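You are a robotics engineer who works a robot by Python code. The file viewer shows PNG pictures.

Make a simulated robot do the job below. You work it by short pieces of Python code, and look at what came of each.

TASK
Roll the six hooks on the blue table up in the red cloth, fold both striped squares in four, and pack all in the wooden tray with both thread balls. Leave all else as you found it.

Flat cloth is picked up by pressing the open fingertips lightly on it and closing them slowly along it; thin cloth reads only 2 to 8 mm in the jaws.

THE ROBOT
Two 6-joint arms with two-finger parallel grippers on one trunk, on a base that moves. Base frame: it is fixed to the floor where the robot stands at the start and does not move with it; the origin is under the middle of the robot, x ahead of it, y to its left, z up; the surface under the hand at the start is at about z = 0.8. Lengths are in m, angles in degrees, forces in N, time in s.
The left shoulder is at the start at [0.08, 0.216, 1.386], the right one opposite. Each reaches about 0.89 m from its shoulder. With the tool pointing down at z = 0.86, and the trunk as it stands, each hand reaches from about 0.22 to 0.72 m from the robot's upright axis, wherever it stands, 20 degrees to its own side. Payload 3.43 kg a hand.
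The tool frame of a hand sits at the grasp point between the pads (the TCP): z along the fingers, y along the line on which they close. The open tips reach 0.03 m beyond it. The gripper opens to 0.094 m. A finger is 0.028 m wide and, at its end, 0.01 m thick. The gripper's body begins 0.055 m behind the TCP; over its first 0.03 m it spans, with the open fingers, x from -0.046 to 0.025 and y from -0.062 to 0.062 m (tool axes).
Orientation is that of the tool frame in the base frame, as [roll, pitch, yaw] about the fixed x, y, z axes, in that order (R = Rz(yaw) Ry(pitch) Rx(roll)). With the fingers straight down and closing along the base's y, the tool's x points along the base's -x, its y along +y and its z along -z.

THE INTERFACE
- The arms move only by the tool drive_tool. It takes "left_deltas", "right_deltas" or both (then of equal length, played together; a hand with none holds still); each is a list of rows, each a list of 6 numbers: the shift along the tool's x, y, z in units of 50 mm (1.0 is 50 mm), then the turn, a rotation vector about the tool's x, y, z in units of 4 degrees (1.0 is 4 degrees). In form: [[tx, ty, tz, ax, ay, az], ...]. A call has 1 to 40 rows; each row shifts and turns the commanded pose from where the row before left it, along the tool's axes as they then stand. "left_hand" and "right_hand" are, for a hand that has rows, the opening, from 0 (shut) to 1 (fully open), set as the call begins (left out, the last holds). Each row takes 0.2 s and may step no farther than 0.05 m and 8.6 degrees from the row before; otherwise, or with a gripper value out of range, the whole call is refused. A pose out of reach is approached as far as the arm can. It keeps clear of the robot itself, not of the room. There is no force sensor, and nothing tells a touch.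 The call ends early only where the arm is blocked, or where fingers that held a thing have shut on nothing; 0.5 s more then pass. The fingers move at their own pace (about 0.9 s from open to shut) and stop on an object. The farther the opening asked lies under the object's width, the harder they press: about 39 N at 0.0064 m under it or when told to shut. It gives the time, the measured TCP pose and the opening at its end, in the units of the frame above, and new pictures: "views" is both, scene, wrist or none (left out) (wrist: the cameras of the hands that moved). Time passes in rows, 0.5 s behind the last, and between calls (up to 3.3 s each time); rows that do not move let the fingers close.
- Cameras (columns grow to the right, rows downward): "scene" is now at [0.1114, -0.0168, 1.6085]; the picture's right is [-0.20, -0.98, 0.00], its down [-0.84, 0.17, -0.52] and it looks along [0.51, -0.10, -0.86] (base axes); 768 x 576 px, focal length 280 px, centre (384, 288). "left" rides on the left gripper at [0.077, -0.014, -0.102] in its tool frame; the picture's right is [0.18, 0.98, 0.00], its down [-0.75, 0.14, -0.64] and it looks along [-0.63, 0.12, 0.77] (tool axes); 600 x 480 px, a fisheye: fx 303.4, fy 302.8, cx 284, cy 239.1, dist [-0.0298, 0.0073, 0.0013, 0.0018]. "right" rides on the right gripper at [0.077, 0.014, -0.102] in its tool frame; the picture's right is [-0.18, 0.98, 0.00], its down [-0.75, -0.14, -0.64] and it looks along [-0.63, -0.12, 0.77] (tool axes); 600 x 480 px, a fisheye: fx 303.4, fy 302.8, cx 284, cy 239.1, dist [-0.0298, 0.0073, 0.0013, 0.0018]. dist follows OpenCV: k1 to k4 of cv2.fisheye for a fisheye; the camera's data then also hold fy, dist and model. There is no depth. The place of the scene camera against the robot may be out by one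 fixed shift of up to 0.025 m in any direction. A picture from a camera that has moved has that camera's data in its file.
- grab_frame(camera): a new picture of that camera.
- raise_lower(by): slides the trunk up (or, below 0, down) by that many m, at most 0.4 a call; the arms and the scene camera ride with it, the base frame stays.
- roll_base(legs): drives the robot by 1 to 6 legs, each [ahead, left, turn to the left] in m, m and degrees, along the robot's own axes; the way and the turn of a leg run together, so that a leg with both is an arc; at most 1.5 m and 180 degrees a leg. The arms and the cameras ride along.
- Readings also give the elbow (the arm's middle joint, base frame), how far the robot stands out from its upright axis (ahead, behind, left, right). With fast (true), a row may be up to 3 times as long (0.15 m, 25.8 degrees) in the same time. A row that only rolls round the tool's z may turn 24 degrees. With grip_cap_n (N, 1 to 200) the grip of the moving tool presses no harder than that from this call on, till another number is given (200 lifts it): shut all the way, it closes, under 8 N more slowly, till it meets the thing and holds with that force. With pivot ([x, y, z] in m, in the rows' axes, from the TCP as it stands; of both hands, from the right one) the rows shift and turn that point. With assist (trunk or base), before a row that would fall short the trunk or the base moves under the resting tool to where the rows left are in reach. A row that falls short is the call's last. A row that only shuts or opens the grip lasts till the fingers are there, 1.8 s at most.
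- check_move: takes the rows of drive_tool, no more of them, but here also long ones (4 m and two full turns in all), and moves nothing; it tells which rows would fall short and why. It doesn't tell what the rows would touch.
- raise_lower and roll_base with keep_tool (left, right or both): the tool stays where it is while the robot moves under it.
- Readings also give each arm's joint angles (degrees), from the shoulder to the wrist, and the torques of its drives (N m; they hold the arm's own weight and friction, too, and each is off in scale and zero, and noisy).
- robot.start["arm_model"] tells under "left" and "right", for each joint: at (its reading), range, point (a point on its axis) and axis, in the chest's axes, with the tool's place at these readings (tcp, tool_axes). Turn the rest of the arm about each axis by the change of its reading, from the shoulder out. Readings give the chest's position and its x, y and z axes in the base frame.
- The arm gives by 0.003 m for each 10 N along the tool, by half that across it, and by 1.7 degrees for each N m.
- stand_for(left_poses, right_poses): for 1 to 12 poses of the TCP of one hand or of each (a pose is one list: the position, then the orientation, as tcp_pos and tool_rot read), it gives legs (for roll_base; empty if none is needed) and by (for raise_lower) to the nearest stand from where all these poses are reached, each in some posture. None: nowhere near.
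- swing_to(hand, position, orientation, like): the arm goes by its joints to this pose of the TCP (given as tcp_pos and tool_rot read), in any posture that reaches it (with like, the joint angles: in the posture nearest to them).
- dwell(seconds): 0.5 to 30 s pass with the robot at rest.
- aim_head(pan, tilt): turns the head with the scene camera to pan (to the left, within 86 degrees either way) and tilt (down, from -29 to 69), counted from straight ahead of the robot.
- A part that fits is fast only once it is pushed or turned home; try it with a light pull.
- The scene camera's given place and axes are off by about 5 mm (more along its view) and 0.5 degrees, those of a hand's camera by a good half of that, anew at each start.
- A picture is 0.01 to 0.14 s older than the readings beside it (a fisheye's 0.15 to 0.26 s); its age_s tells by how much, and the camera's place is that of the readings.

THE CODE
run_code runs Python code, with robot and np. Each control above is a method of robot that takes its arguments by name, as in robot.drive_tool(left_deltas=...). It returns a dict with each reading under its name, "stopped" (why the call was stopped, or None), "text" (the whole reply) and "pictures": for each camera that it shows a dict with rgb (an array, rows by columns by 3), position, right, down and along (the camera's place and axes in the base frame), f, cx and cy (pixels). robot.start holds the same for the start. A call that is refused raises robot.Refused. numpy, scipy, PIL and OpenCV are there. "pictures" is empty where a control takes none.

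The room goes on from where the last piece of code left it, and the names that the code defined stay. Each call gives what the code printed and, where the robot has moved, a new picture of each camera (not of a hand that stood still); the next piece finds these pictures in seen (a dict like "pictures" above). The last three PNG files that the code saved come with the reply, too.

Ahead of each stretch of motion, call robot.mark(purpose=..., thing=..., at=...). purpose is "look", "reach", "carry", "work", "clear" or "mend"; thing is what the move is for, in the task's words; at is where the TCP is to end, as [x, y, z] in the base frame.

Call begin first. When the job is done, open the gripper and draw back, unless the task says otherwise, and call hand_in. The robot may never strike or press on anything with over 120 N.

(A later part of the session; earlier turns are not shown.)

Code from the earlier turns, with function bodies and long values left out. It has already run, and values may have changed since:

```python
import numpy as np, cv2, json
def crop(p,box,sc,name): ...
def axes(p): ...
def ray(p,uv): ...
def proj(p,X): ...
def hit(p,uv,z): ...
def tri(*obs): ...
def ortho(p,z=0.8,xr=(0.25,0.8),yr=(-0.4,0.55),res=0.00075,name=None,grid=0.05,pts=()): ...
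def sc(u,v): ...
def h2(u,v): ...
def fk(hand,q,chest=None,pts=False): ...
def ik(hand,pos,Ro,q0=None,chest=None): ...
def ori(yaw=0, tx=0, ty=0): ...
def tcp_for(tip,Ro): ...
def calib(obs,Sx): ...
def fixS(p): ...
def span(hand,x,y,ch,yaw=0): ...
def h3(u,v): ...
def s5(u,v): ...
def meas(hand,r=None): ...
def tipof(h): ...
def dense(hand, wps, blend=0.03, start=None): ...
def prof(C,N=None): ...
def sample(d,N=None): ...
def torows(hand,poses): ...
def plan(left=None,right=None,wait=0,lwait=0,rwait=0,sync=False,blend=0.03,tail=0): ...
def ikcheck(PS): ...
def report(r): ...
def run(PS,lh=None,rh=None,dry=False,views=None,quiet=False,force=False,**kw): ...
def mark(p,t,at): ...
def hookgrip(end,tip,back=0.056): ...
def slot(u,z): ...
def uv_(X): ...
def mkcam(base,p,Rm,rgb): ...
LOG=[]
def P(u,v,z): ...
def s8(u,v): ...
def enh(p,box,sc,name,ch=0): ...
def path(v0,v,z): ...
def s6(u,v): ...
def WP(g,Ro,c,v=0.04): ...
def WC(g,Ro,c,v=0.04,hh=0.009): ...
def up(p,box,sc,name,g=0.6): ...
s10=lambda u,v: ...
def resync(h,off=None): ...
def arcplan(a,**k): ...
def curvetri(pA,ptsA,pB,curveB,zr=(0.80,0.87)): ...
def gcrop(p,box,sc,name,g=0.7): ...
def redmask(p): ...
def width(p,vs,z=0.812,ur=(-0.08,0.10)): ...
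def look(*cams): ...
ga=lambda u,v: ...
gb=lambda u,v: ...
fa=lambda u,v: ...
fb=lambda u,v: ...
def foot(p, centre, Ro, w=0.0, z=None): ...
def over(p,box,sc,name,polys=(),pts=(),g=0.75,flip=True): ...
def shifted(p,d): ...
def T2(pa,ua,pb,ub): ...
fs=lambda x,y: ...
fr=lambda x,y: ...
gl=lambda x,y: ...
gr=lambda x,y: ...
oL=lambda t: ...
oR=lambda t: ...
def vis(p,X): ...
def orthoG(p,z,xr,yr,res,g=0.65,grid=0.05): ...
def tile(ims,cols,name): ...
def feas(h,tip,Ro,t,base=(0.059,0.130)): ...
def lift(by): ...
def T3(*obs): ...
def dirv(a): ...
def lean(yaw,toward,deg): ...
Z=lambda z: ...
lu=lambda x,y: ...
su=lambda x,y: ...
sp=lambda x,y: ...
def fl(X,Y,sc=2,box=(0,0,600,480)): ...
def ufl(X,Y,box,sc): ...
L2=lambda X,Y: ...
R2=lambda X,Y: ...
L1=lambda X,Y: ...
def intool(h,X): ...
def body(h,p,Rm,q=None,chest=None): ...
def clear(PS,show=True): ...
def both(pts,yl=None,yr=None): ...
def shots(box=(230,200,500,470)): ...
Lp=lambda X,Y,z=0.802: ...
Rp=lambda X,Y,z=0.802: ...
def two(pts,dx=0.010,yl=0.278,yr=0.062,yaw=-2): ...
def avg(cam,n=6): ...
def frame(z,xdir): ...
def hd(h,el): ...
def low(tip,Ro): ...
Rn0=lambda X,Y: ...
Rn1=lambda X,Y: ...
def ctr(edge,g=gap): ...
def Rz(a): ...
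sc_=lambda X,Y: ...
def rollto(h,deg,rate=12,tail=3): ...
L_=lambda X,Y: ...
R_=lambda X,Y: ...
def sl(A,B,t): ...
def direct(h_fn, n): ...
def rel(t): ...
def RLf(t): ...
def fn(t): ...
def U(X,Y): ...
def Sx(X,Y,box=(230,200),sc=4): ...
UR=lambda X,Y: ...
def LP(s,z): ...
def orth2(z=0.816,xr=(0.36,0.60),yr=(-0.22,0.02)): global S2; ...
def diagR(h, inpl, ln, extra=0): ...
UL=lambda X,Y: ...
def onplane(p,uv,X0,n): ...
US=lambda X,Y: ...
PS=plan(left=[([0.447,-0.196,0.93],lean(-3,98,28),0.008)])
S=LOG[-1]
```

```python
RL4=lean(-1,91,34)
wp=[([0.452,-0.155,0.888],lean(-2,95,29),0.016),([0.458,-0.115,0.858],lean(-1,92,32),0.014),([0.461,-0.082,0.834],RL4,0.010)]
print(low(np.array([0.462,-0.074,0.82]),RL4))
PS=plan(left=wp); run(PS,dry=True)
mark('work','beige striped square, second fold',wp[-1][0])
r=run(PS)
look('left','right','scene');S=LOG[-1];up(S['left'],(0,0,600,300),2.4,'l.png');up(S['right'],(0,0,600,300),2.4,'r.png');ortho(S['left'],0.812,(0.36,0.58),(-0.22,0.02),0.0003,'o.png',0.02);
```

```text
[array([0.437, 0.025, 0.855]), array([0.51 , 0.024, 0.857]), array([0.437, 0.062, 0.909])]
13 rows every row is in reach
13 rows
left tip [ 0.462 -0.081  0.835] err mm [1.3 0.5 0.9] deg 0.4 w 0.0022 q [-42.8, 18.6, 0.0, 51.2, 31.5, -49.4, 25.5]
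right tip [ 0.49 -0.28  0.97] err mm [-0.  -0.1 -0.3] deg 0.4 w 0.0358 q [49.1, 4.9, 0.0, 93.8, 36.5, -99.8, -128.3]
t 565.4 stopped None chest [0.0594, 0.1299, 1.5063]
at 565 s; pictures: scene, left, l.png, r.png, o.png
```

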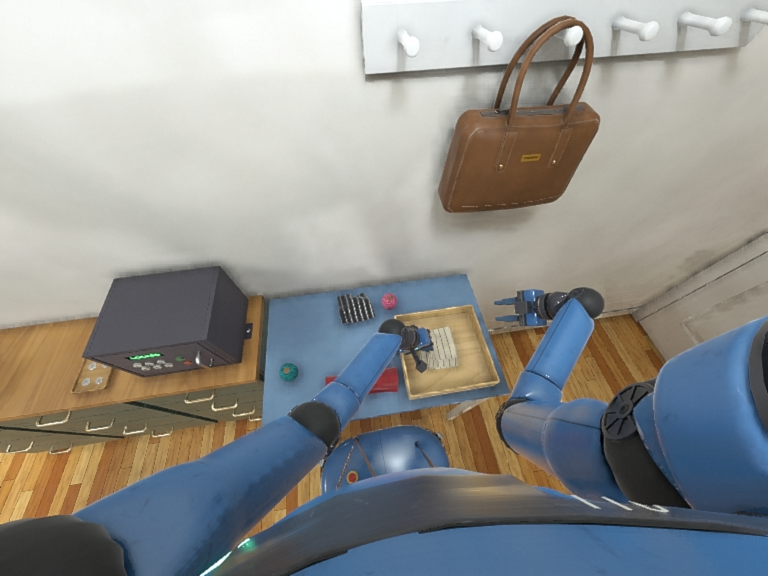

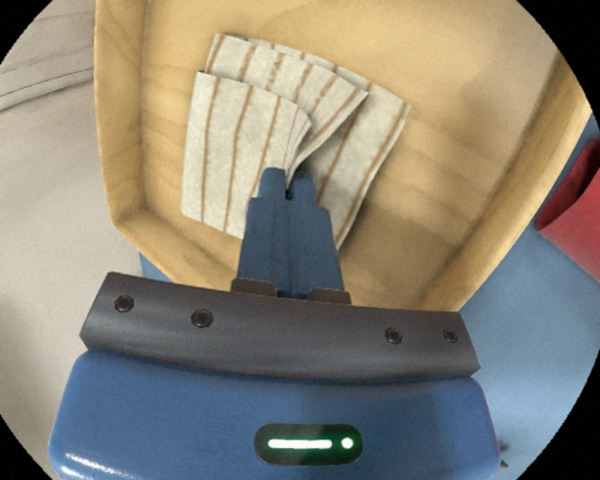

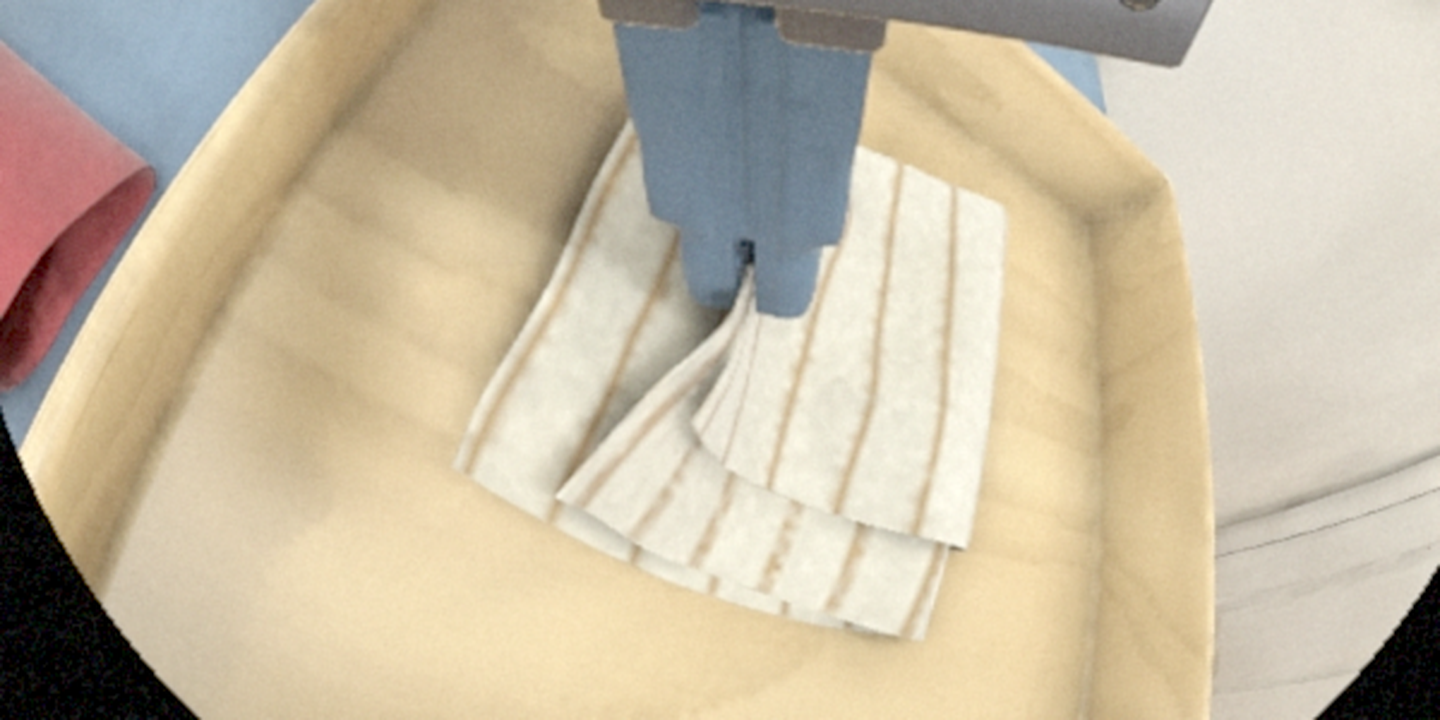

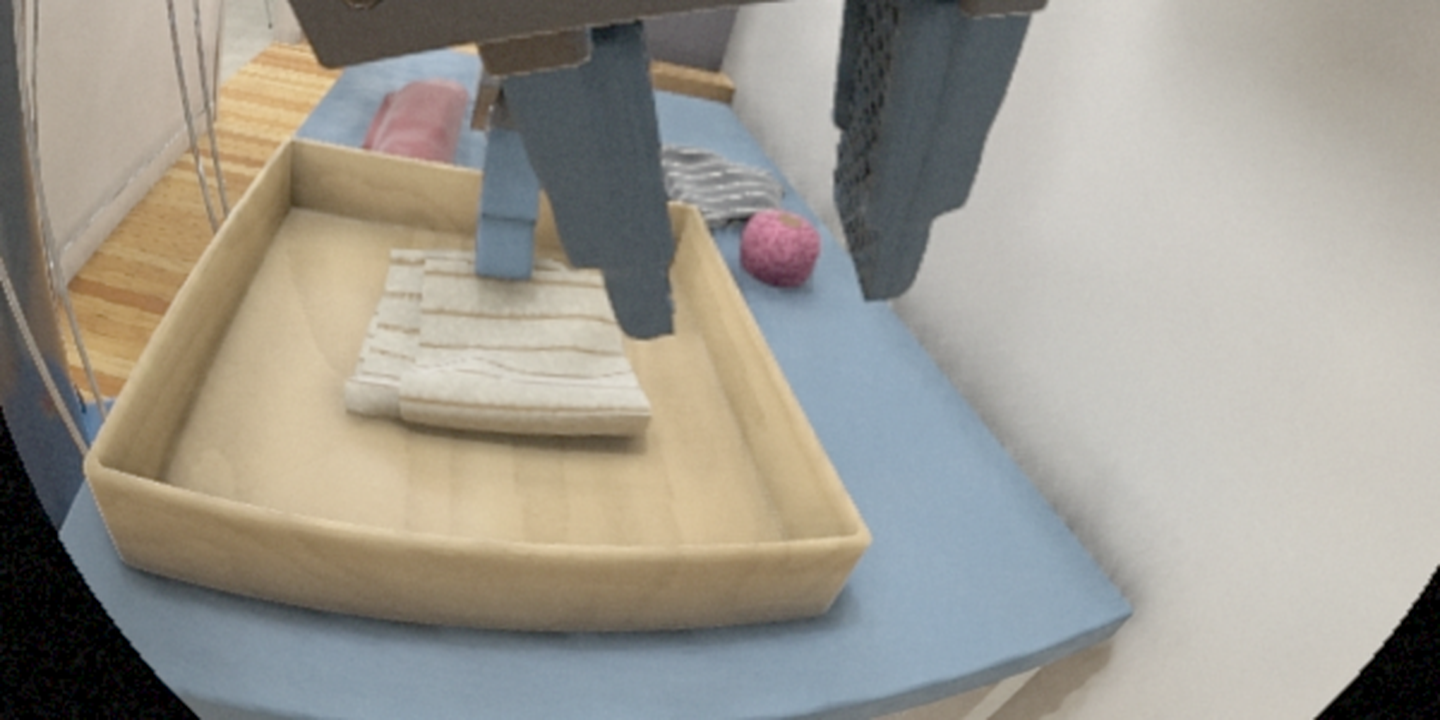

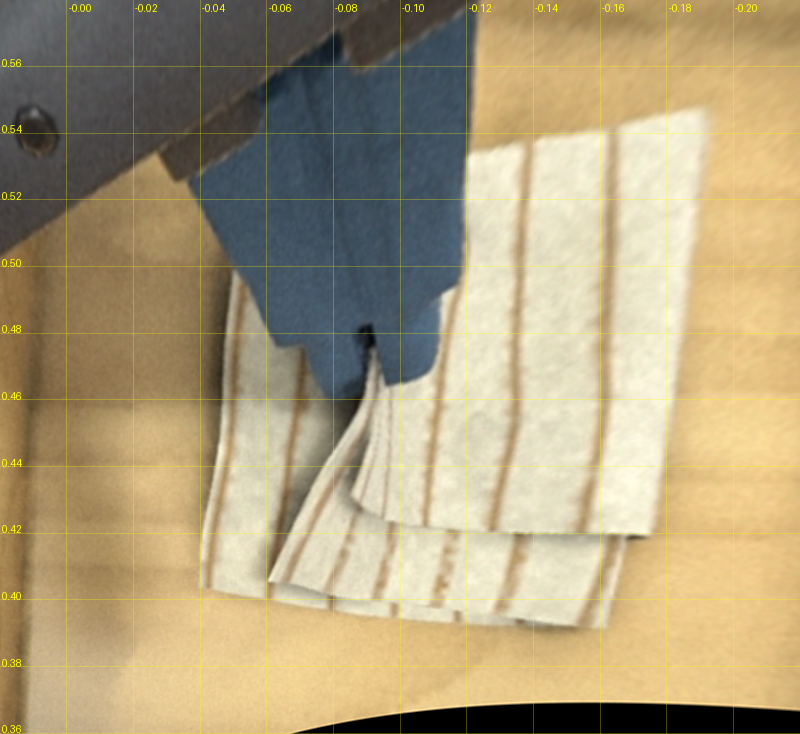

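```python
t1=np.array([0.461,-0.071,0.822])
r=run(plan(left=[(t1,RL4,0.006)]),quiet=True)
mark('clear','beige striped square',[0.47,0.0,0.93])
PS=plan(left=[(t1+[0,0.018,0.018],RL4,0.008),(t1+[0,0.03,0.06],lean(-1,91,28),0.015),([0.465,-0.03,0.925],lean(-1,100,18),0.02)],wait=2); run(PS,dry=True)
r=run(PS,lh=0.02)
look('left','right','scene');S=LOG[-1];up(S['left'],(0,0,600,300),2.4,'l.png');up(S['right'],(0,0,600,300),2.4,'r.png');ortho(S['left'],0.815,(0.36,0.58),(-0.22,0.02),0.0003,'o.png',0.02);
```

```text
12 rows every row is in reach
12 rows
left tip [ 0.466 -0.03   0.926] err mm [1.3 0.1 0.7] deg 0.1 w 0.0202 q [-44.1, 13.0, 0.0, 81.4, 10.5, -79.9, 42.6]
right tip [ 0.49 -0.28  0.97] err mm [-0.  -0.2 -0.4] deg 0.4 w 0.0358 q [49.1, 4.9, 0.0, 93.8, 36.5, -99.8, -128.3]
t 569.5 stopped None chest [0.0594, 0.1297, 1.5063]
at 570 s; pictures: scene, left, l.png, r.png, o.png
```

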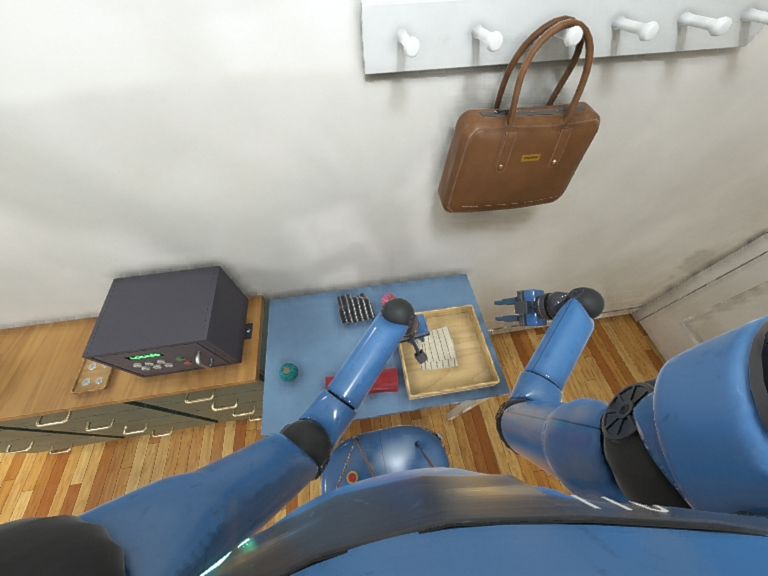

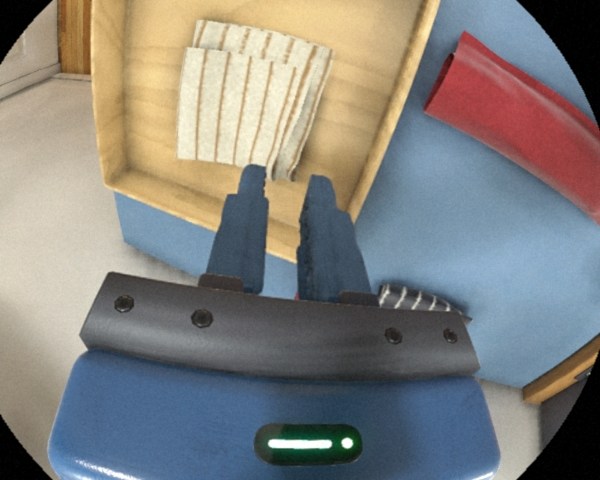

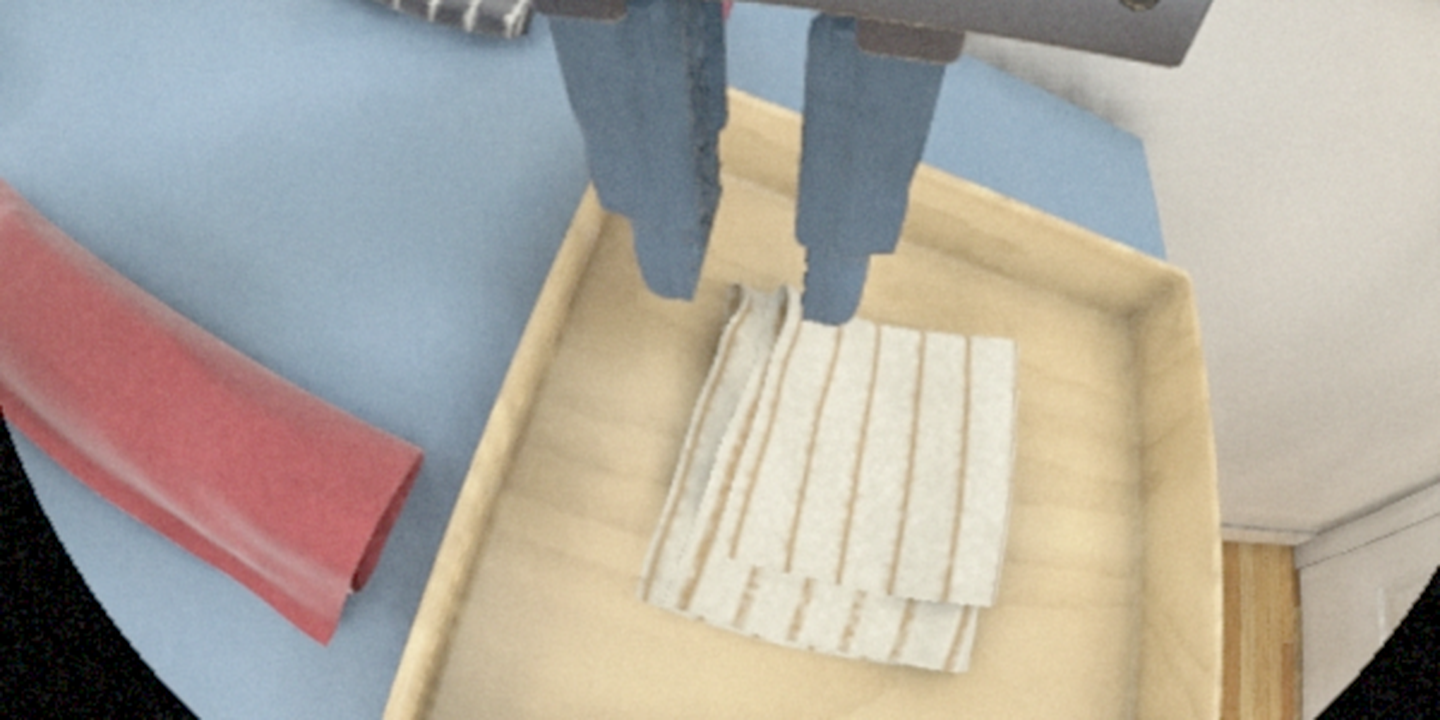

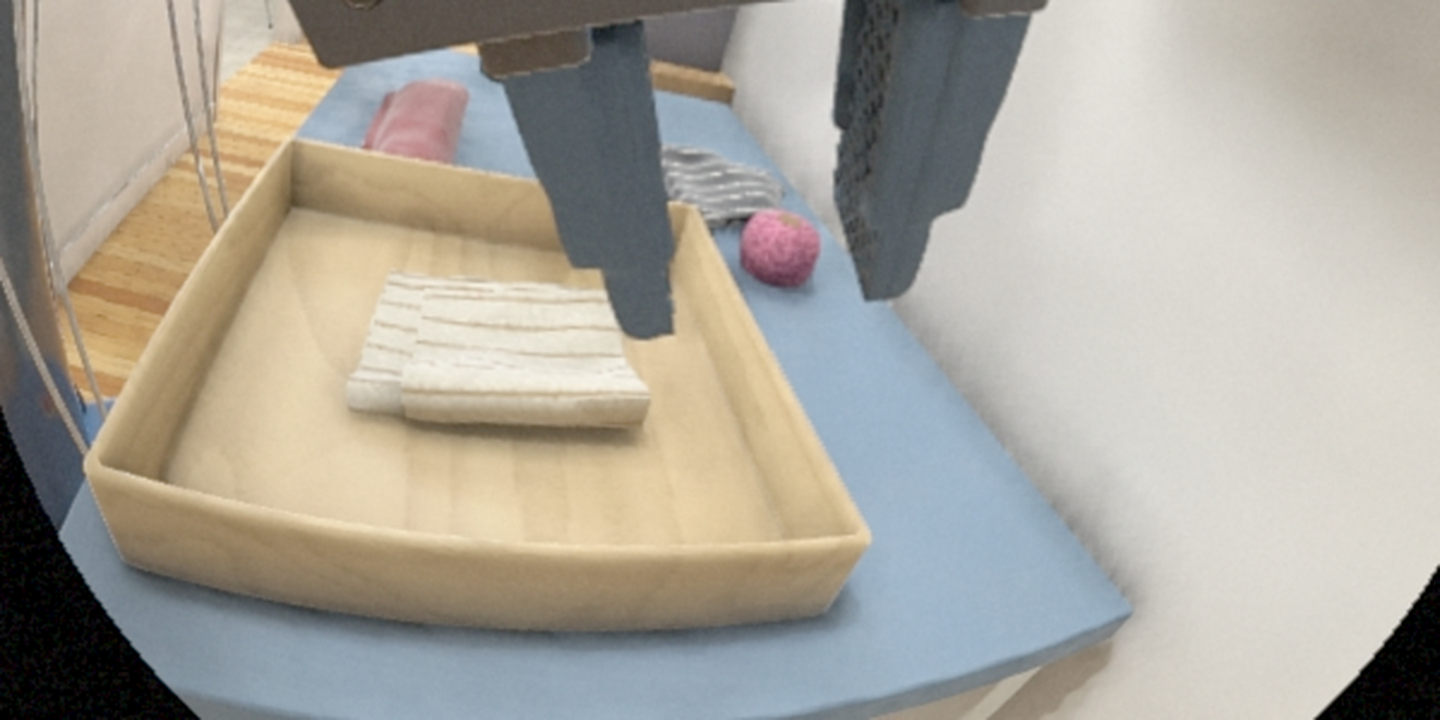

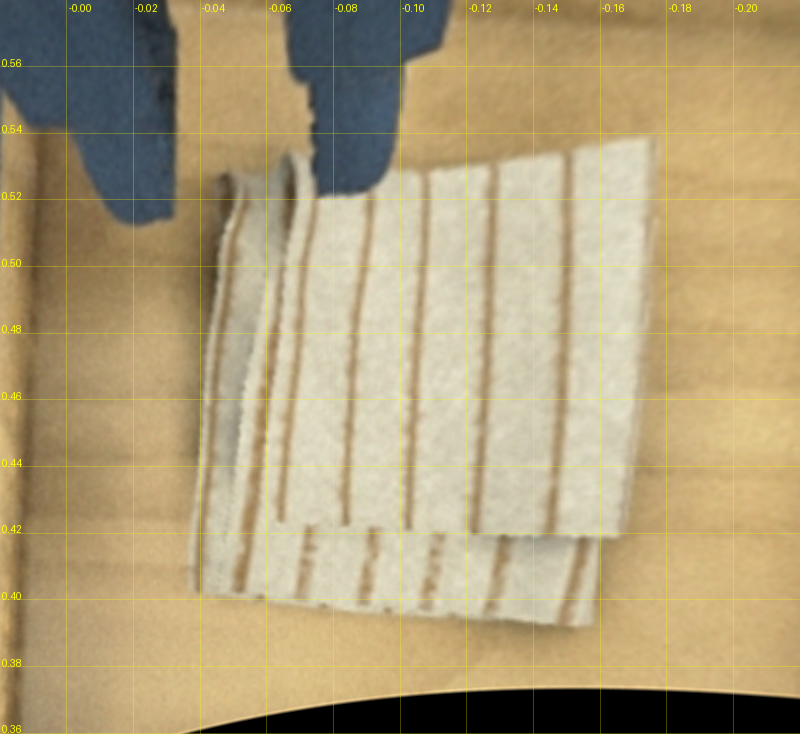

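```python
Rn=ori(70,0,0); tn=np.array([0.468,-0.088,0.8055])
PS=plan(left=[([0.48,0.14,0.95],lean(-25,125,24),0.03),([0.50,0.30,0.93],lean(-50,130,30),0.03)],
        right=[([0.478,-0.14,0.89],ori(75,-6,-6),0.028),(tn+[0,0,0.035],Rn,0.016),(tn+[0,0,0.008],Rn,0.008),(tn,Rn,0.004)],rwait=1)
print(clear(PS,False)); run(PS,dry=True)
mark('reach','beige striped square',tn)
r=run(PS,rh=0.0)
look('left','right','scene');S=LOG[-1];up(S['left'],(0,0,600,300),2.4,'l.png');up(S['right'],(0,0,600,300),2.4,'r.png')
```

```text
(0, np.float64(0.181), 'cam', 'fore', np.float64(0.268))
19 rows every row is in reach
19 rows
left tip [0.5   0.3   0.932] err mm [0.2 0.3 1.6] deg 0.3 w 0.0202 q [8.7, -10.7, 0.0, 105.9, 25.5, -79.5, -59.8]
right tip [ 0.468 -0.088  0.807] err mm [-0.3  0.1  1.8] deg 0.2 w 0.0 q [0.4, -1.9, 0.0, 80.2, 0.0, -78.3, -70.6]
t 573.5 stopped None chest [0.0591, 0.1303, 1.5064]
at 574 s; pictures: scene, right, left, l.png, r.png
```

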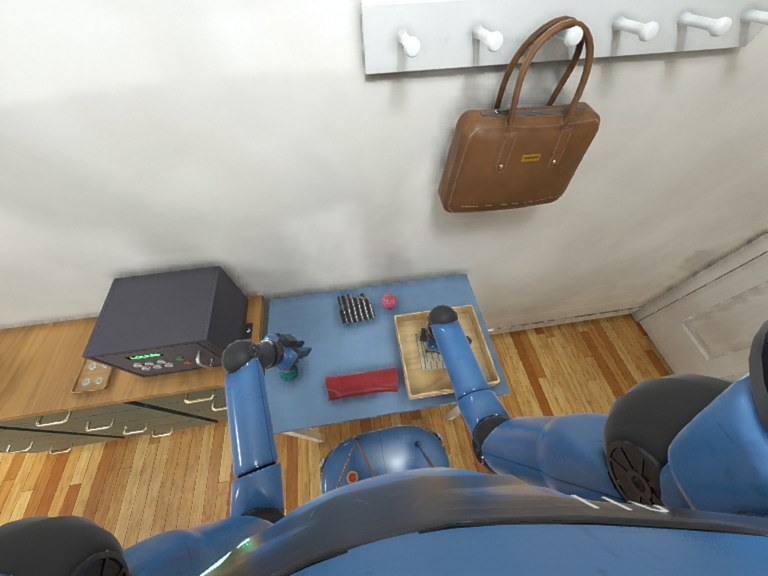

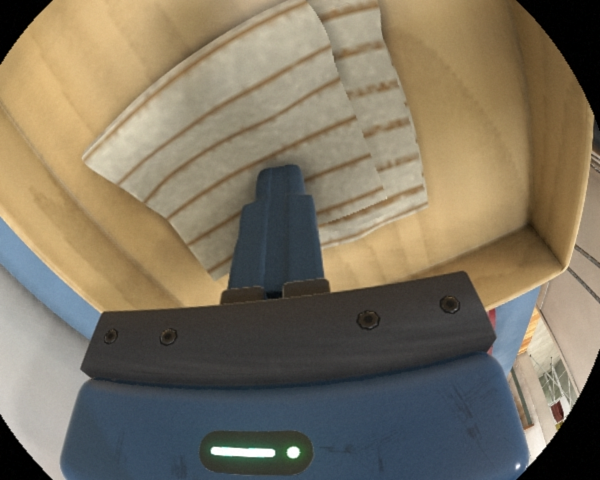

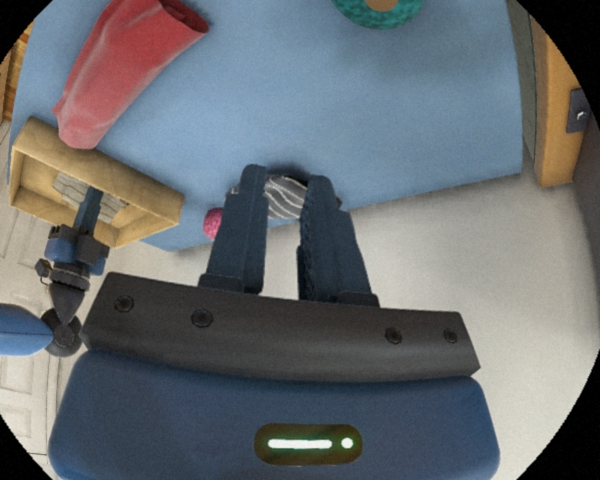

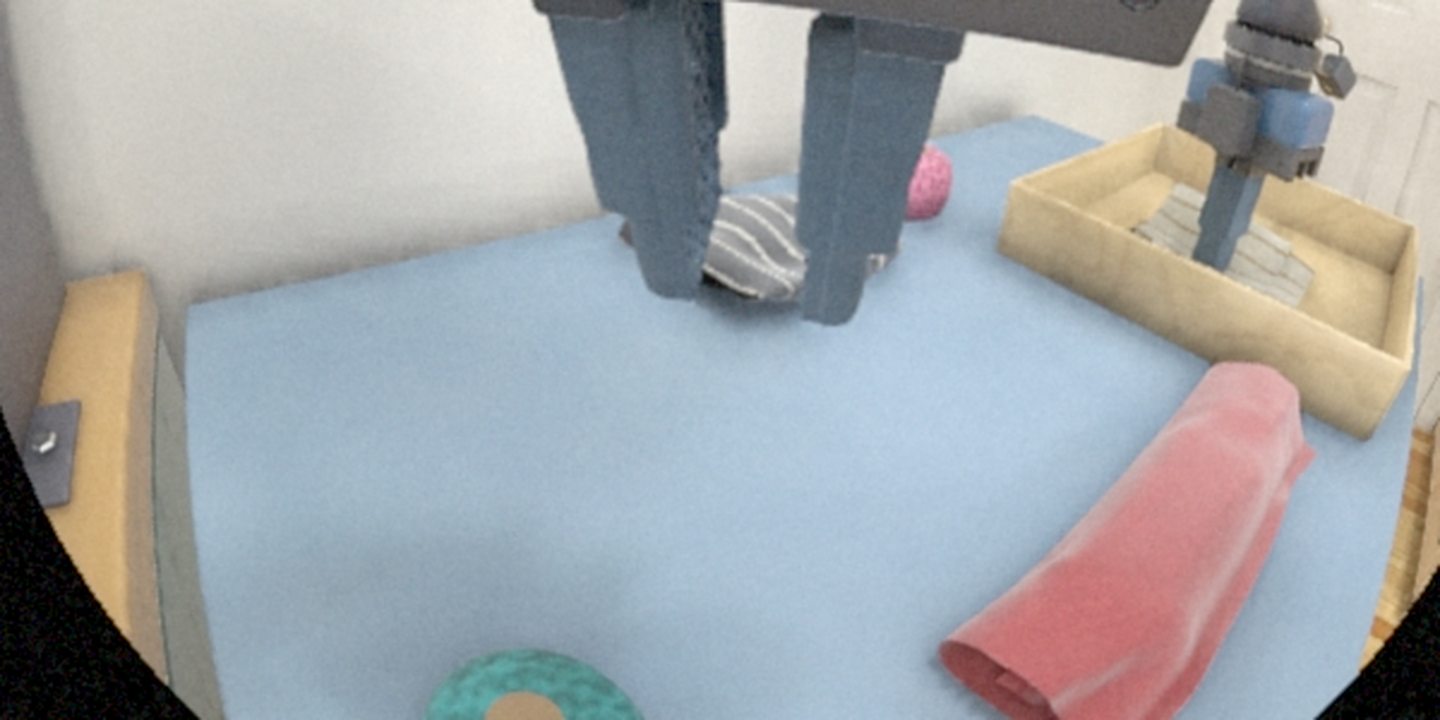

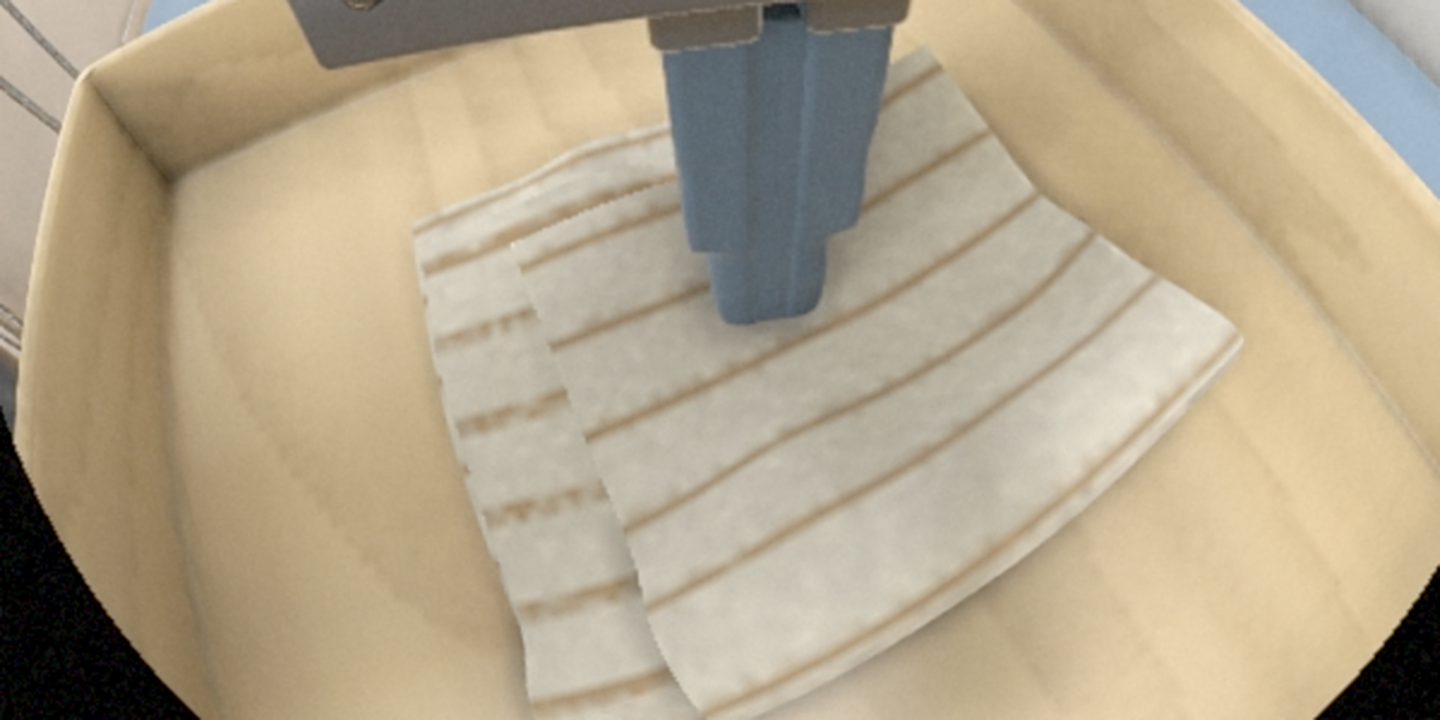

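```python
t2=np.array([0.504,-0.057,0.8064])
mark('carry','beige striped square',t2)
r=run(plan(right=[(tn+[0.002,0.002,0.0009],Rn,0.003),(t2,Rn,0.010)]))
RD=lean(95,205,25)
mark('reach','dark striped square',[0.625,0.13,0.81])
PS=plan(right=[(t2+[0,0,0.02],Rn,0.01),([0.515,-0.04,0.89],ori(75,-5,-2),0.02),([0.595,0.12,0.90],RD,0.025)]); print(clear(PS,False)); run(PS,dry=True)
r=run(PS)
look('left','right','scene');S=LOG[-1];up(S['left'],(0,0,600,300),2.4,'l.png');up(S['right'],(0,0,600,300),2.4,'r.png');crop(S['scene'],(320,280,510,410),6,'s.png')
```

```text
8 rows
left tip [0.5   0.3   0.932] err mm [0.  0.2 1.6] deg 0.3 w 0.0202 q [8.7, -10.7, 0.0, 105.9, 25.5, -79.5, -59.8]
right tip [ 0.503 -0.057  0.807] err mm [-1.3  0.3  1. ] deg 0.2 w 0.0 q [-4.5, 4.2, 0.0, 73.2, 0.0, -77.6, -65.7]
t 575.6 stopped None chest [0.0589, 0.1301, 1.5063]
(13, np.float64(0.145), 'body', 'body', np.float64(0.206))
14 rows every row is in reach
14 rows
left tip [0.5   0.3   0.931] err mm [0.4 0.2 1.4] deg 0.3 w 0.0202 q [8.7, -10.7, 0.0, 105.9, 25.5, -79.5, -59.7]
right tip [0.593 0.121 0.9  ] err mm [-1.7  0.8  0.5] deg 0.2 w 0.0 q [-24.2, 7.1, 0.0, 82.7, 0.5, -64.9, -71.1]
t 578.8 stopped None chest [0.0595, 0.1301, 1.5063]
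at 579 s; pictures: scene, right, l.png, r.png, s.png
```

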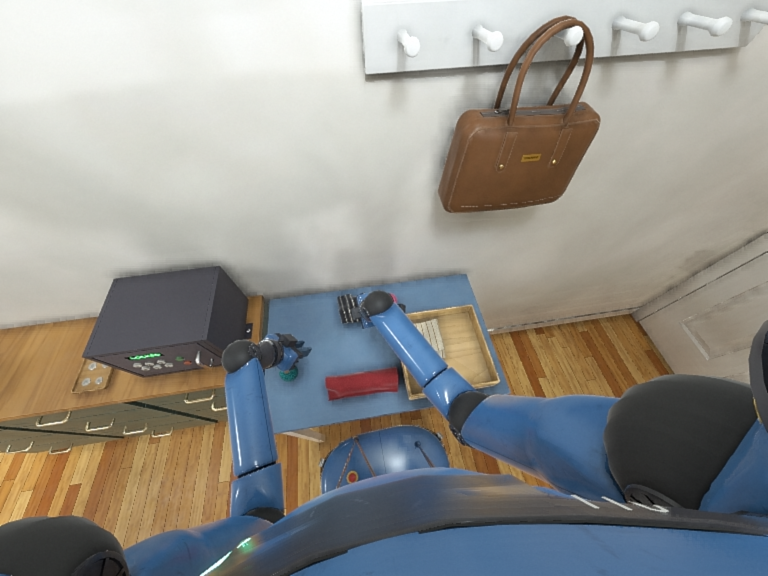

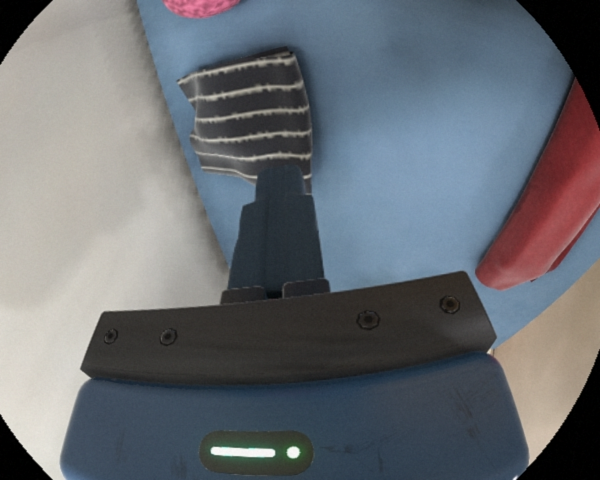

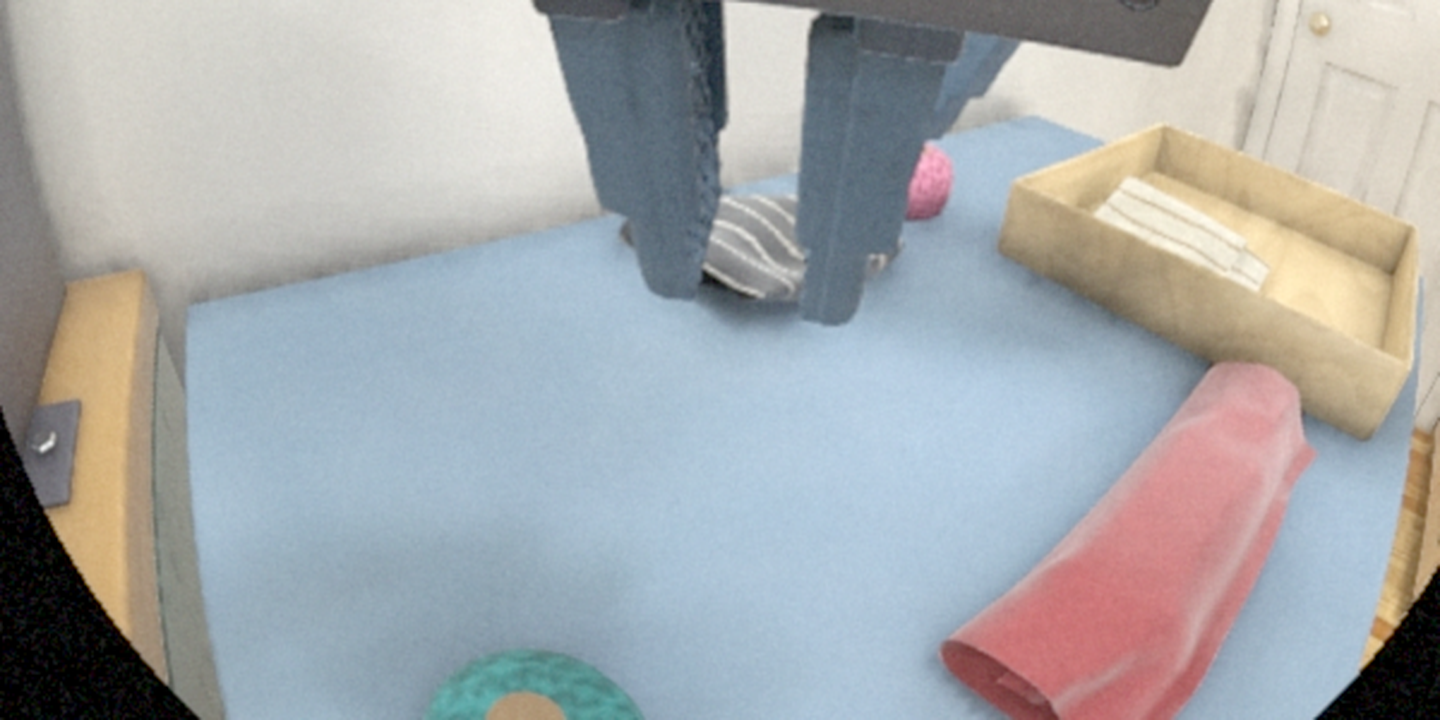

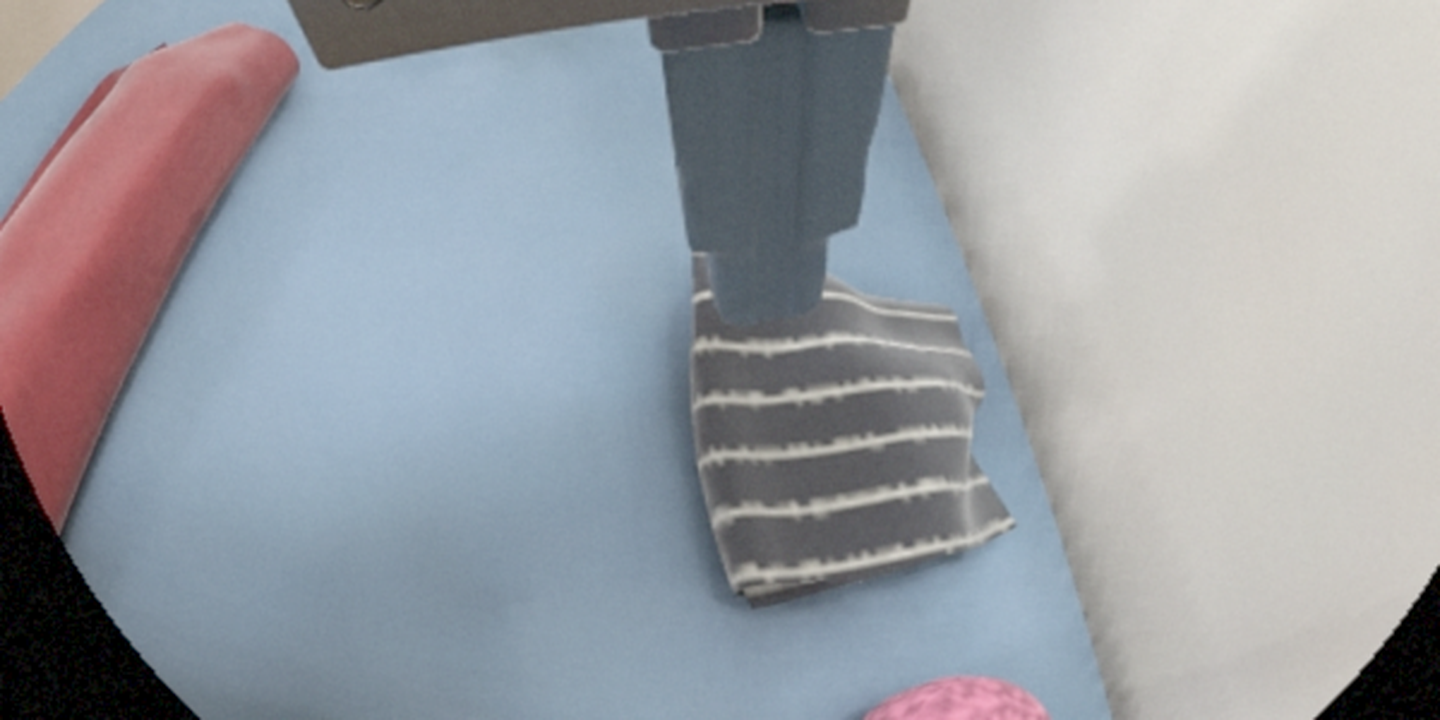

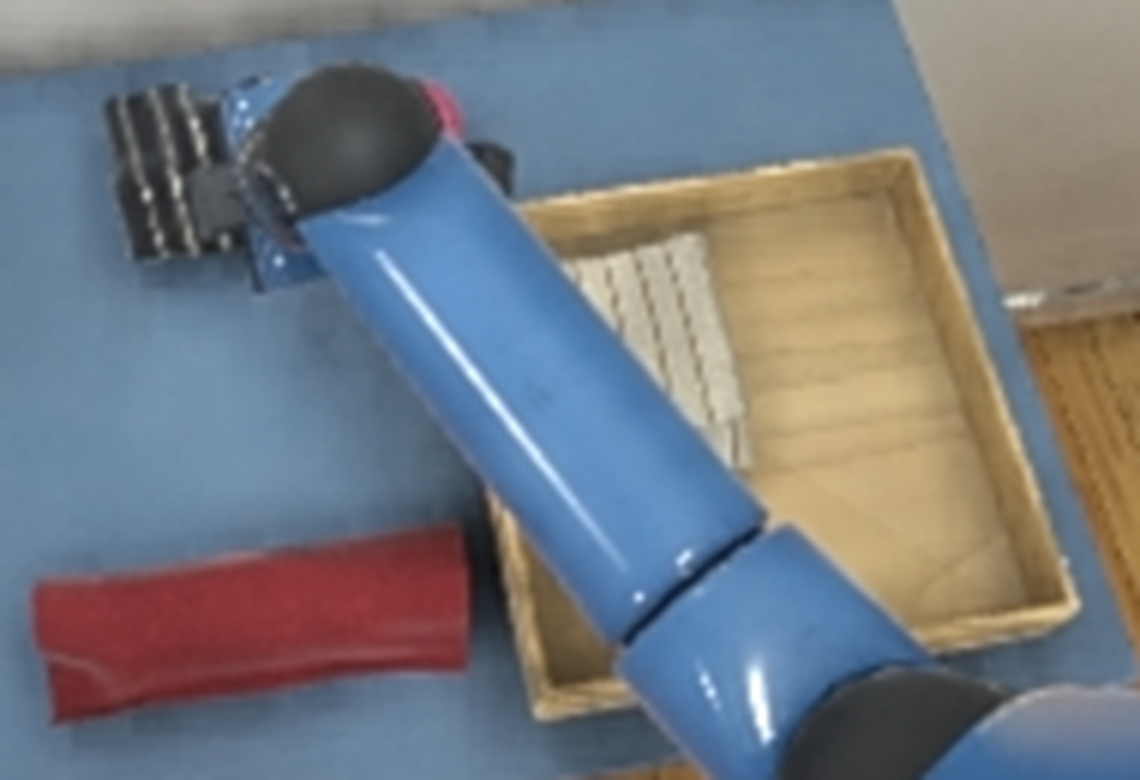

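```python
print(S['right']['position'])
for z in (0.812,0.82,0.827): print(z,[Rp(*q,z) for q in [(693,255),(695,345),(697,405),(702,465),(715,520),(733,588)]])
print('far',Rp(1015,525,0.803),Rp(985,395,0.805),Rp(955,315,0.81),'bottom right',Rp(752,606,0.802))
ortho(S['right'],0.82,(0.58,0.76),(0.04,0.23),0.00025,'o.png',0.02); up(S['right'],(165,35,325,200),6,'r.png')
```

```text
[0.538 0.02  1.004]
0.812 [array([0.614, 0.206, 0.812]), array([0.611, 0.163, 0.812]), array([0.61 , 0.139, 0.812]), array([0.61 , 0.117, 0.812]), array([0.612, 0.098, 0.812]), array([0.615, 0.077, 0.812])]
0.82 [array([0.611, 0.198, 0.82 ]), array([0.608, 0.157, 0.82 ]), array([0.607, 0.134, 0.82 ]), array([0.607, 0.113, 0.82 ]), array([0.609, 0.095, 0.82 ]), array([0.611, 0.074, 0.82 ])]
0.827 [array([0.608, 0.191, 0.827]), array([0.606, 0.152, 0.827]), array([0.604, 0.13 , 0.827]), array([0.604, 0.11 , 0.827]), array([0.606, 0.092, 0.827]), array([0.609, 0.072, 0.827])]
far [0.733 0.095 0.803] [0.739 0.156 0.805] [0.734 0.195 0.81 ] bottom right [0.624 0.073 0.802]
at 579 s; pictures: o.png, r.png
```

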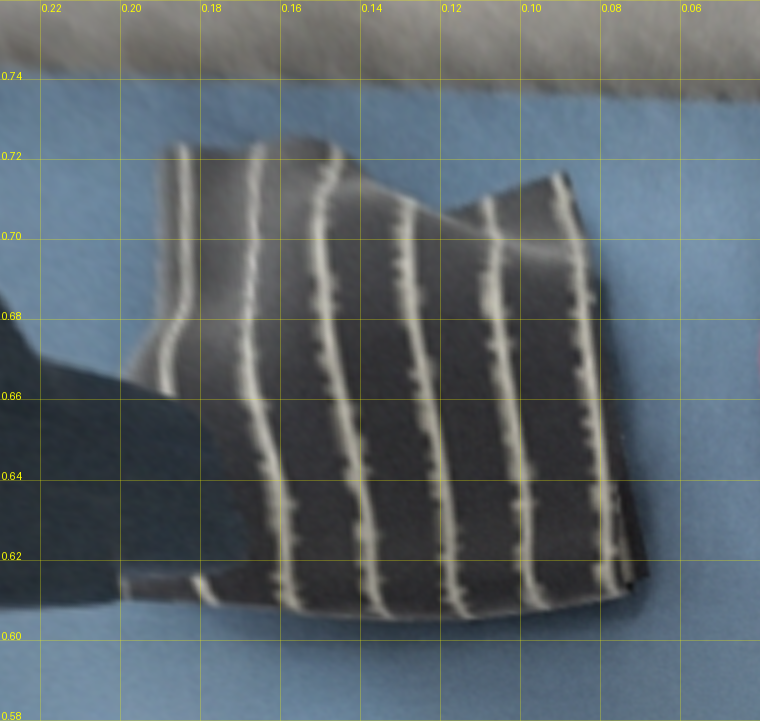

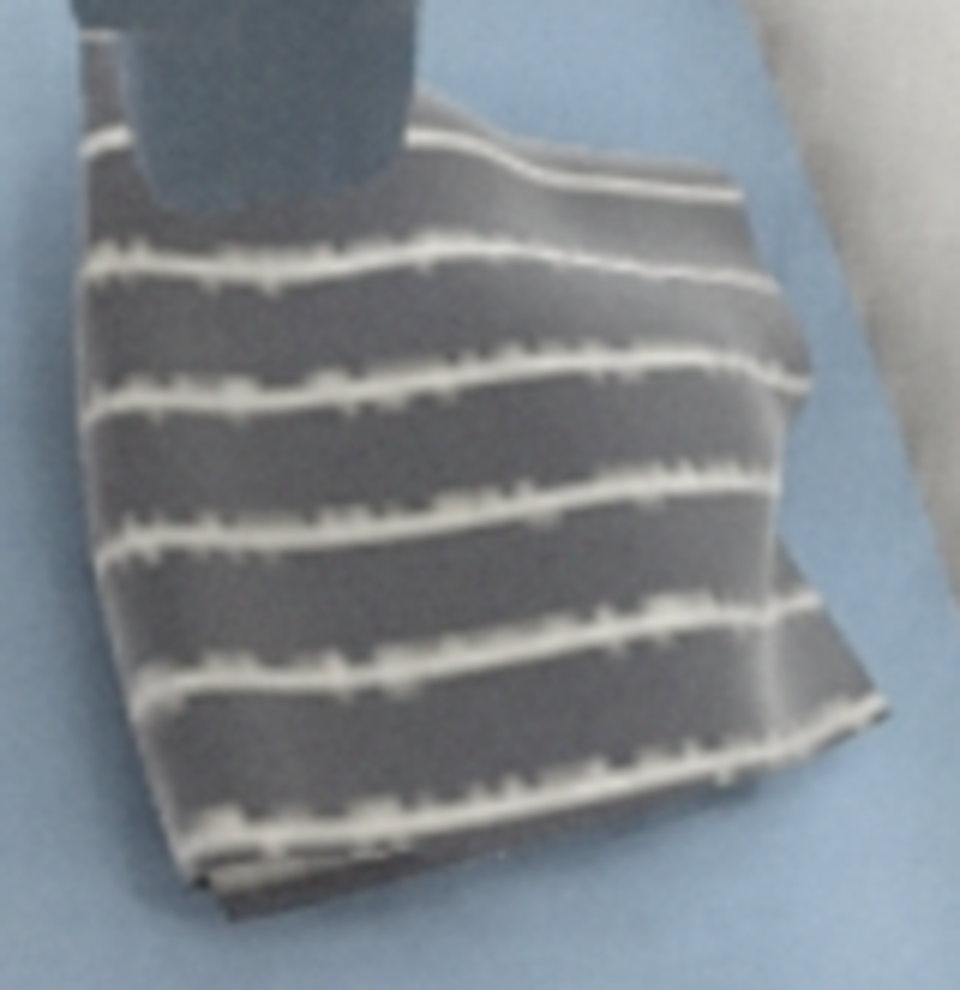

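```python
RD=lean(94,184,20); td=np.array([0.623,0.134,0.8122])
PS=plan(right=[(td+[-0.006,0,0.04],RD,0.014),(td,RD,0.008)],wait=1); run(PS,dry=True)
r=run(PS,rh=0.042)
look('left','right');S=LOG[-1];up(S['right'],(0,0,600,300),2.4,'r.png')
```

```text
11 rows every row is in reach
11 rows
left tip [0.5   0.3   0.931] err mm [0.4 0.2 1.4] deg 0.3 w 0.0202 q [8.7, -10.7, 0.0, 105.9, 25.5, -79.5, -59.7]
right tip [0.621 0.134 0.812] err mm [-1.8  0.2  0.1] deg 0.5 w 0.0423 q [-28.0, 22.8, 0.0, 45.2, -10.3, -50.1, -61.1]
t 582.1 stopped None chest [0.0596, 0.1301, 1.5063]
at 582 s; pictures: scene, right, r.png
```

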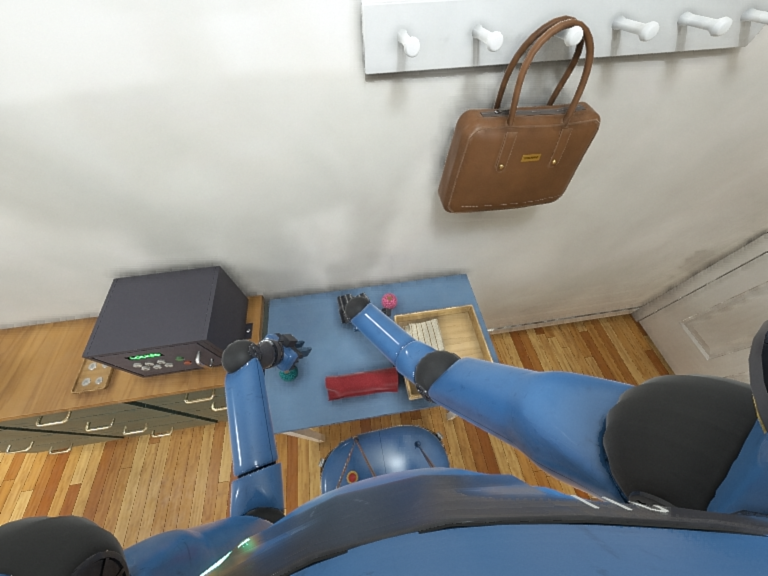

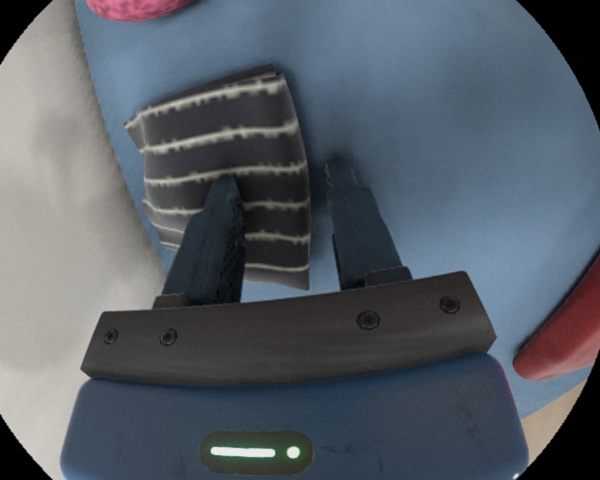

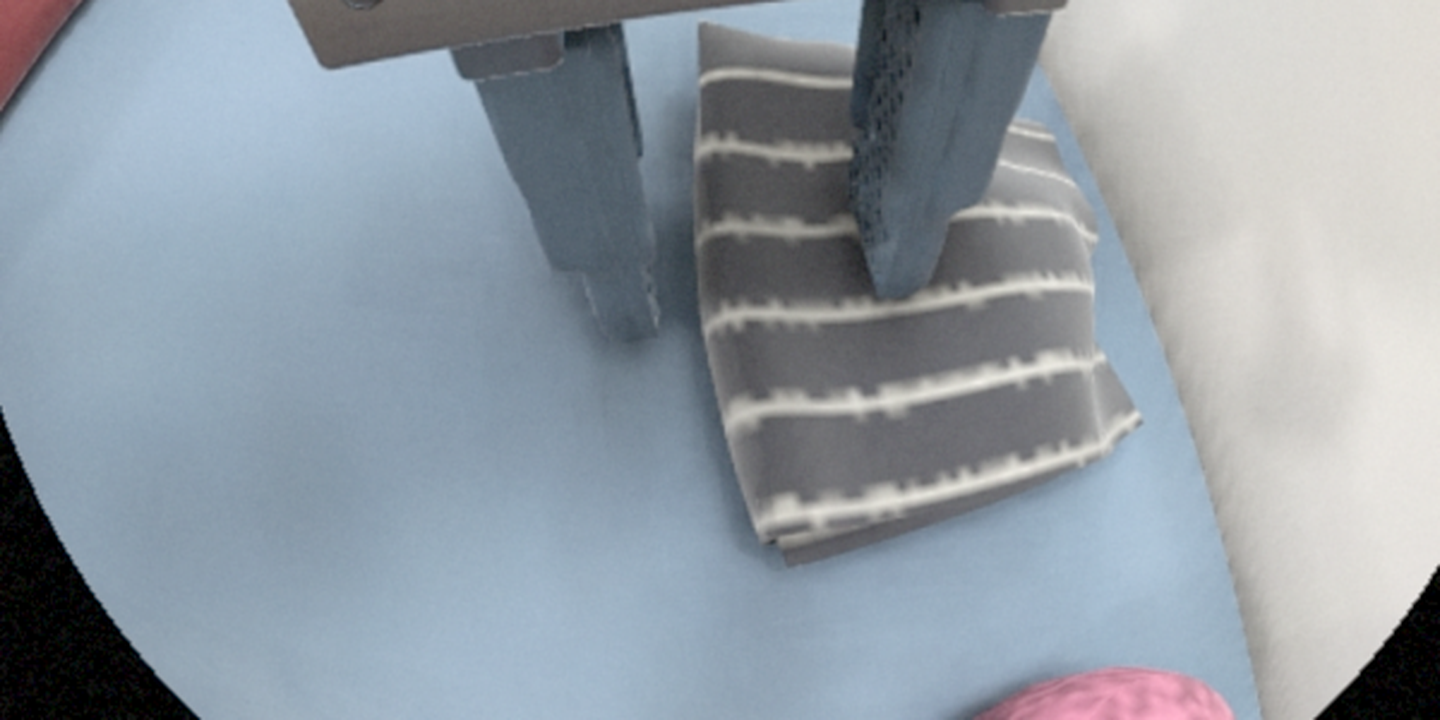

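```python
RD=lean(94,184,13); td=np.array([0.629,0.134,0.8085])
PS=plan(right=[(td,RD,0.004)]); run(PS,dry=True)
r=run(PS,quiet=True)
r=run(plan(right=[],wait=1),rh=0,grip_cap_n=15)
look('left','right');S=LOG[-1];up(S['right'],(0,0,600,300),2.4,'r.png')
```

```text
3 rows every row is in reach
1 rows
left tip [0.5   0.3   0.931] err mm [0.2 0.2 1.5] deg 0.3 w 0.0202 q [8.7, -10.7, 0.0, 105.9, 25.5, -79.5, -59.8]
right tip [0.627 0.135 0.809] err mm [-1.8  0.7  1. ] deg 0.3 w 0.0031 q [-26.3, 31.5, 0.0, 31.3, -6.0, -51.0, -64.6]
t 585.4 stopped None chest [0.0592, 0.1301, 1.5064]
at 586 s; pictures: scene, right, r.png
```

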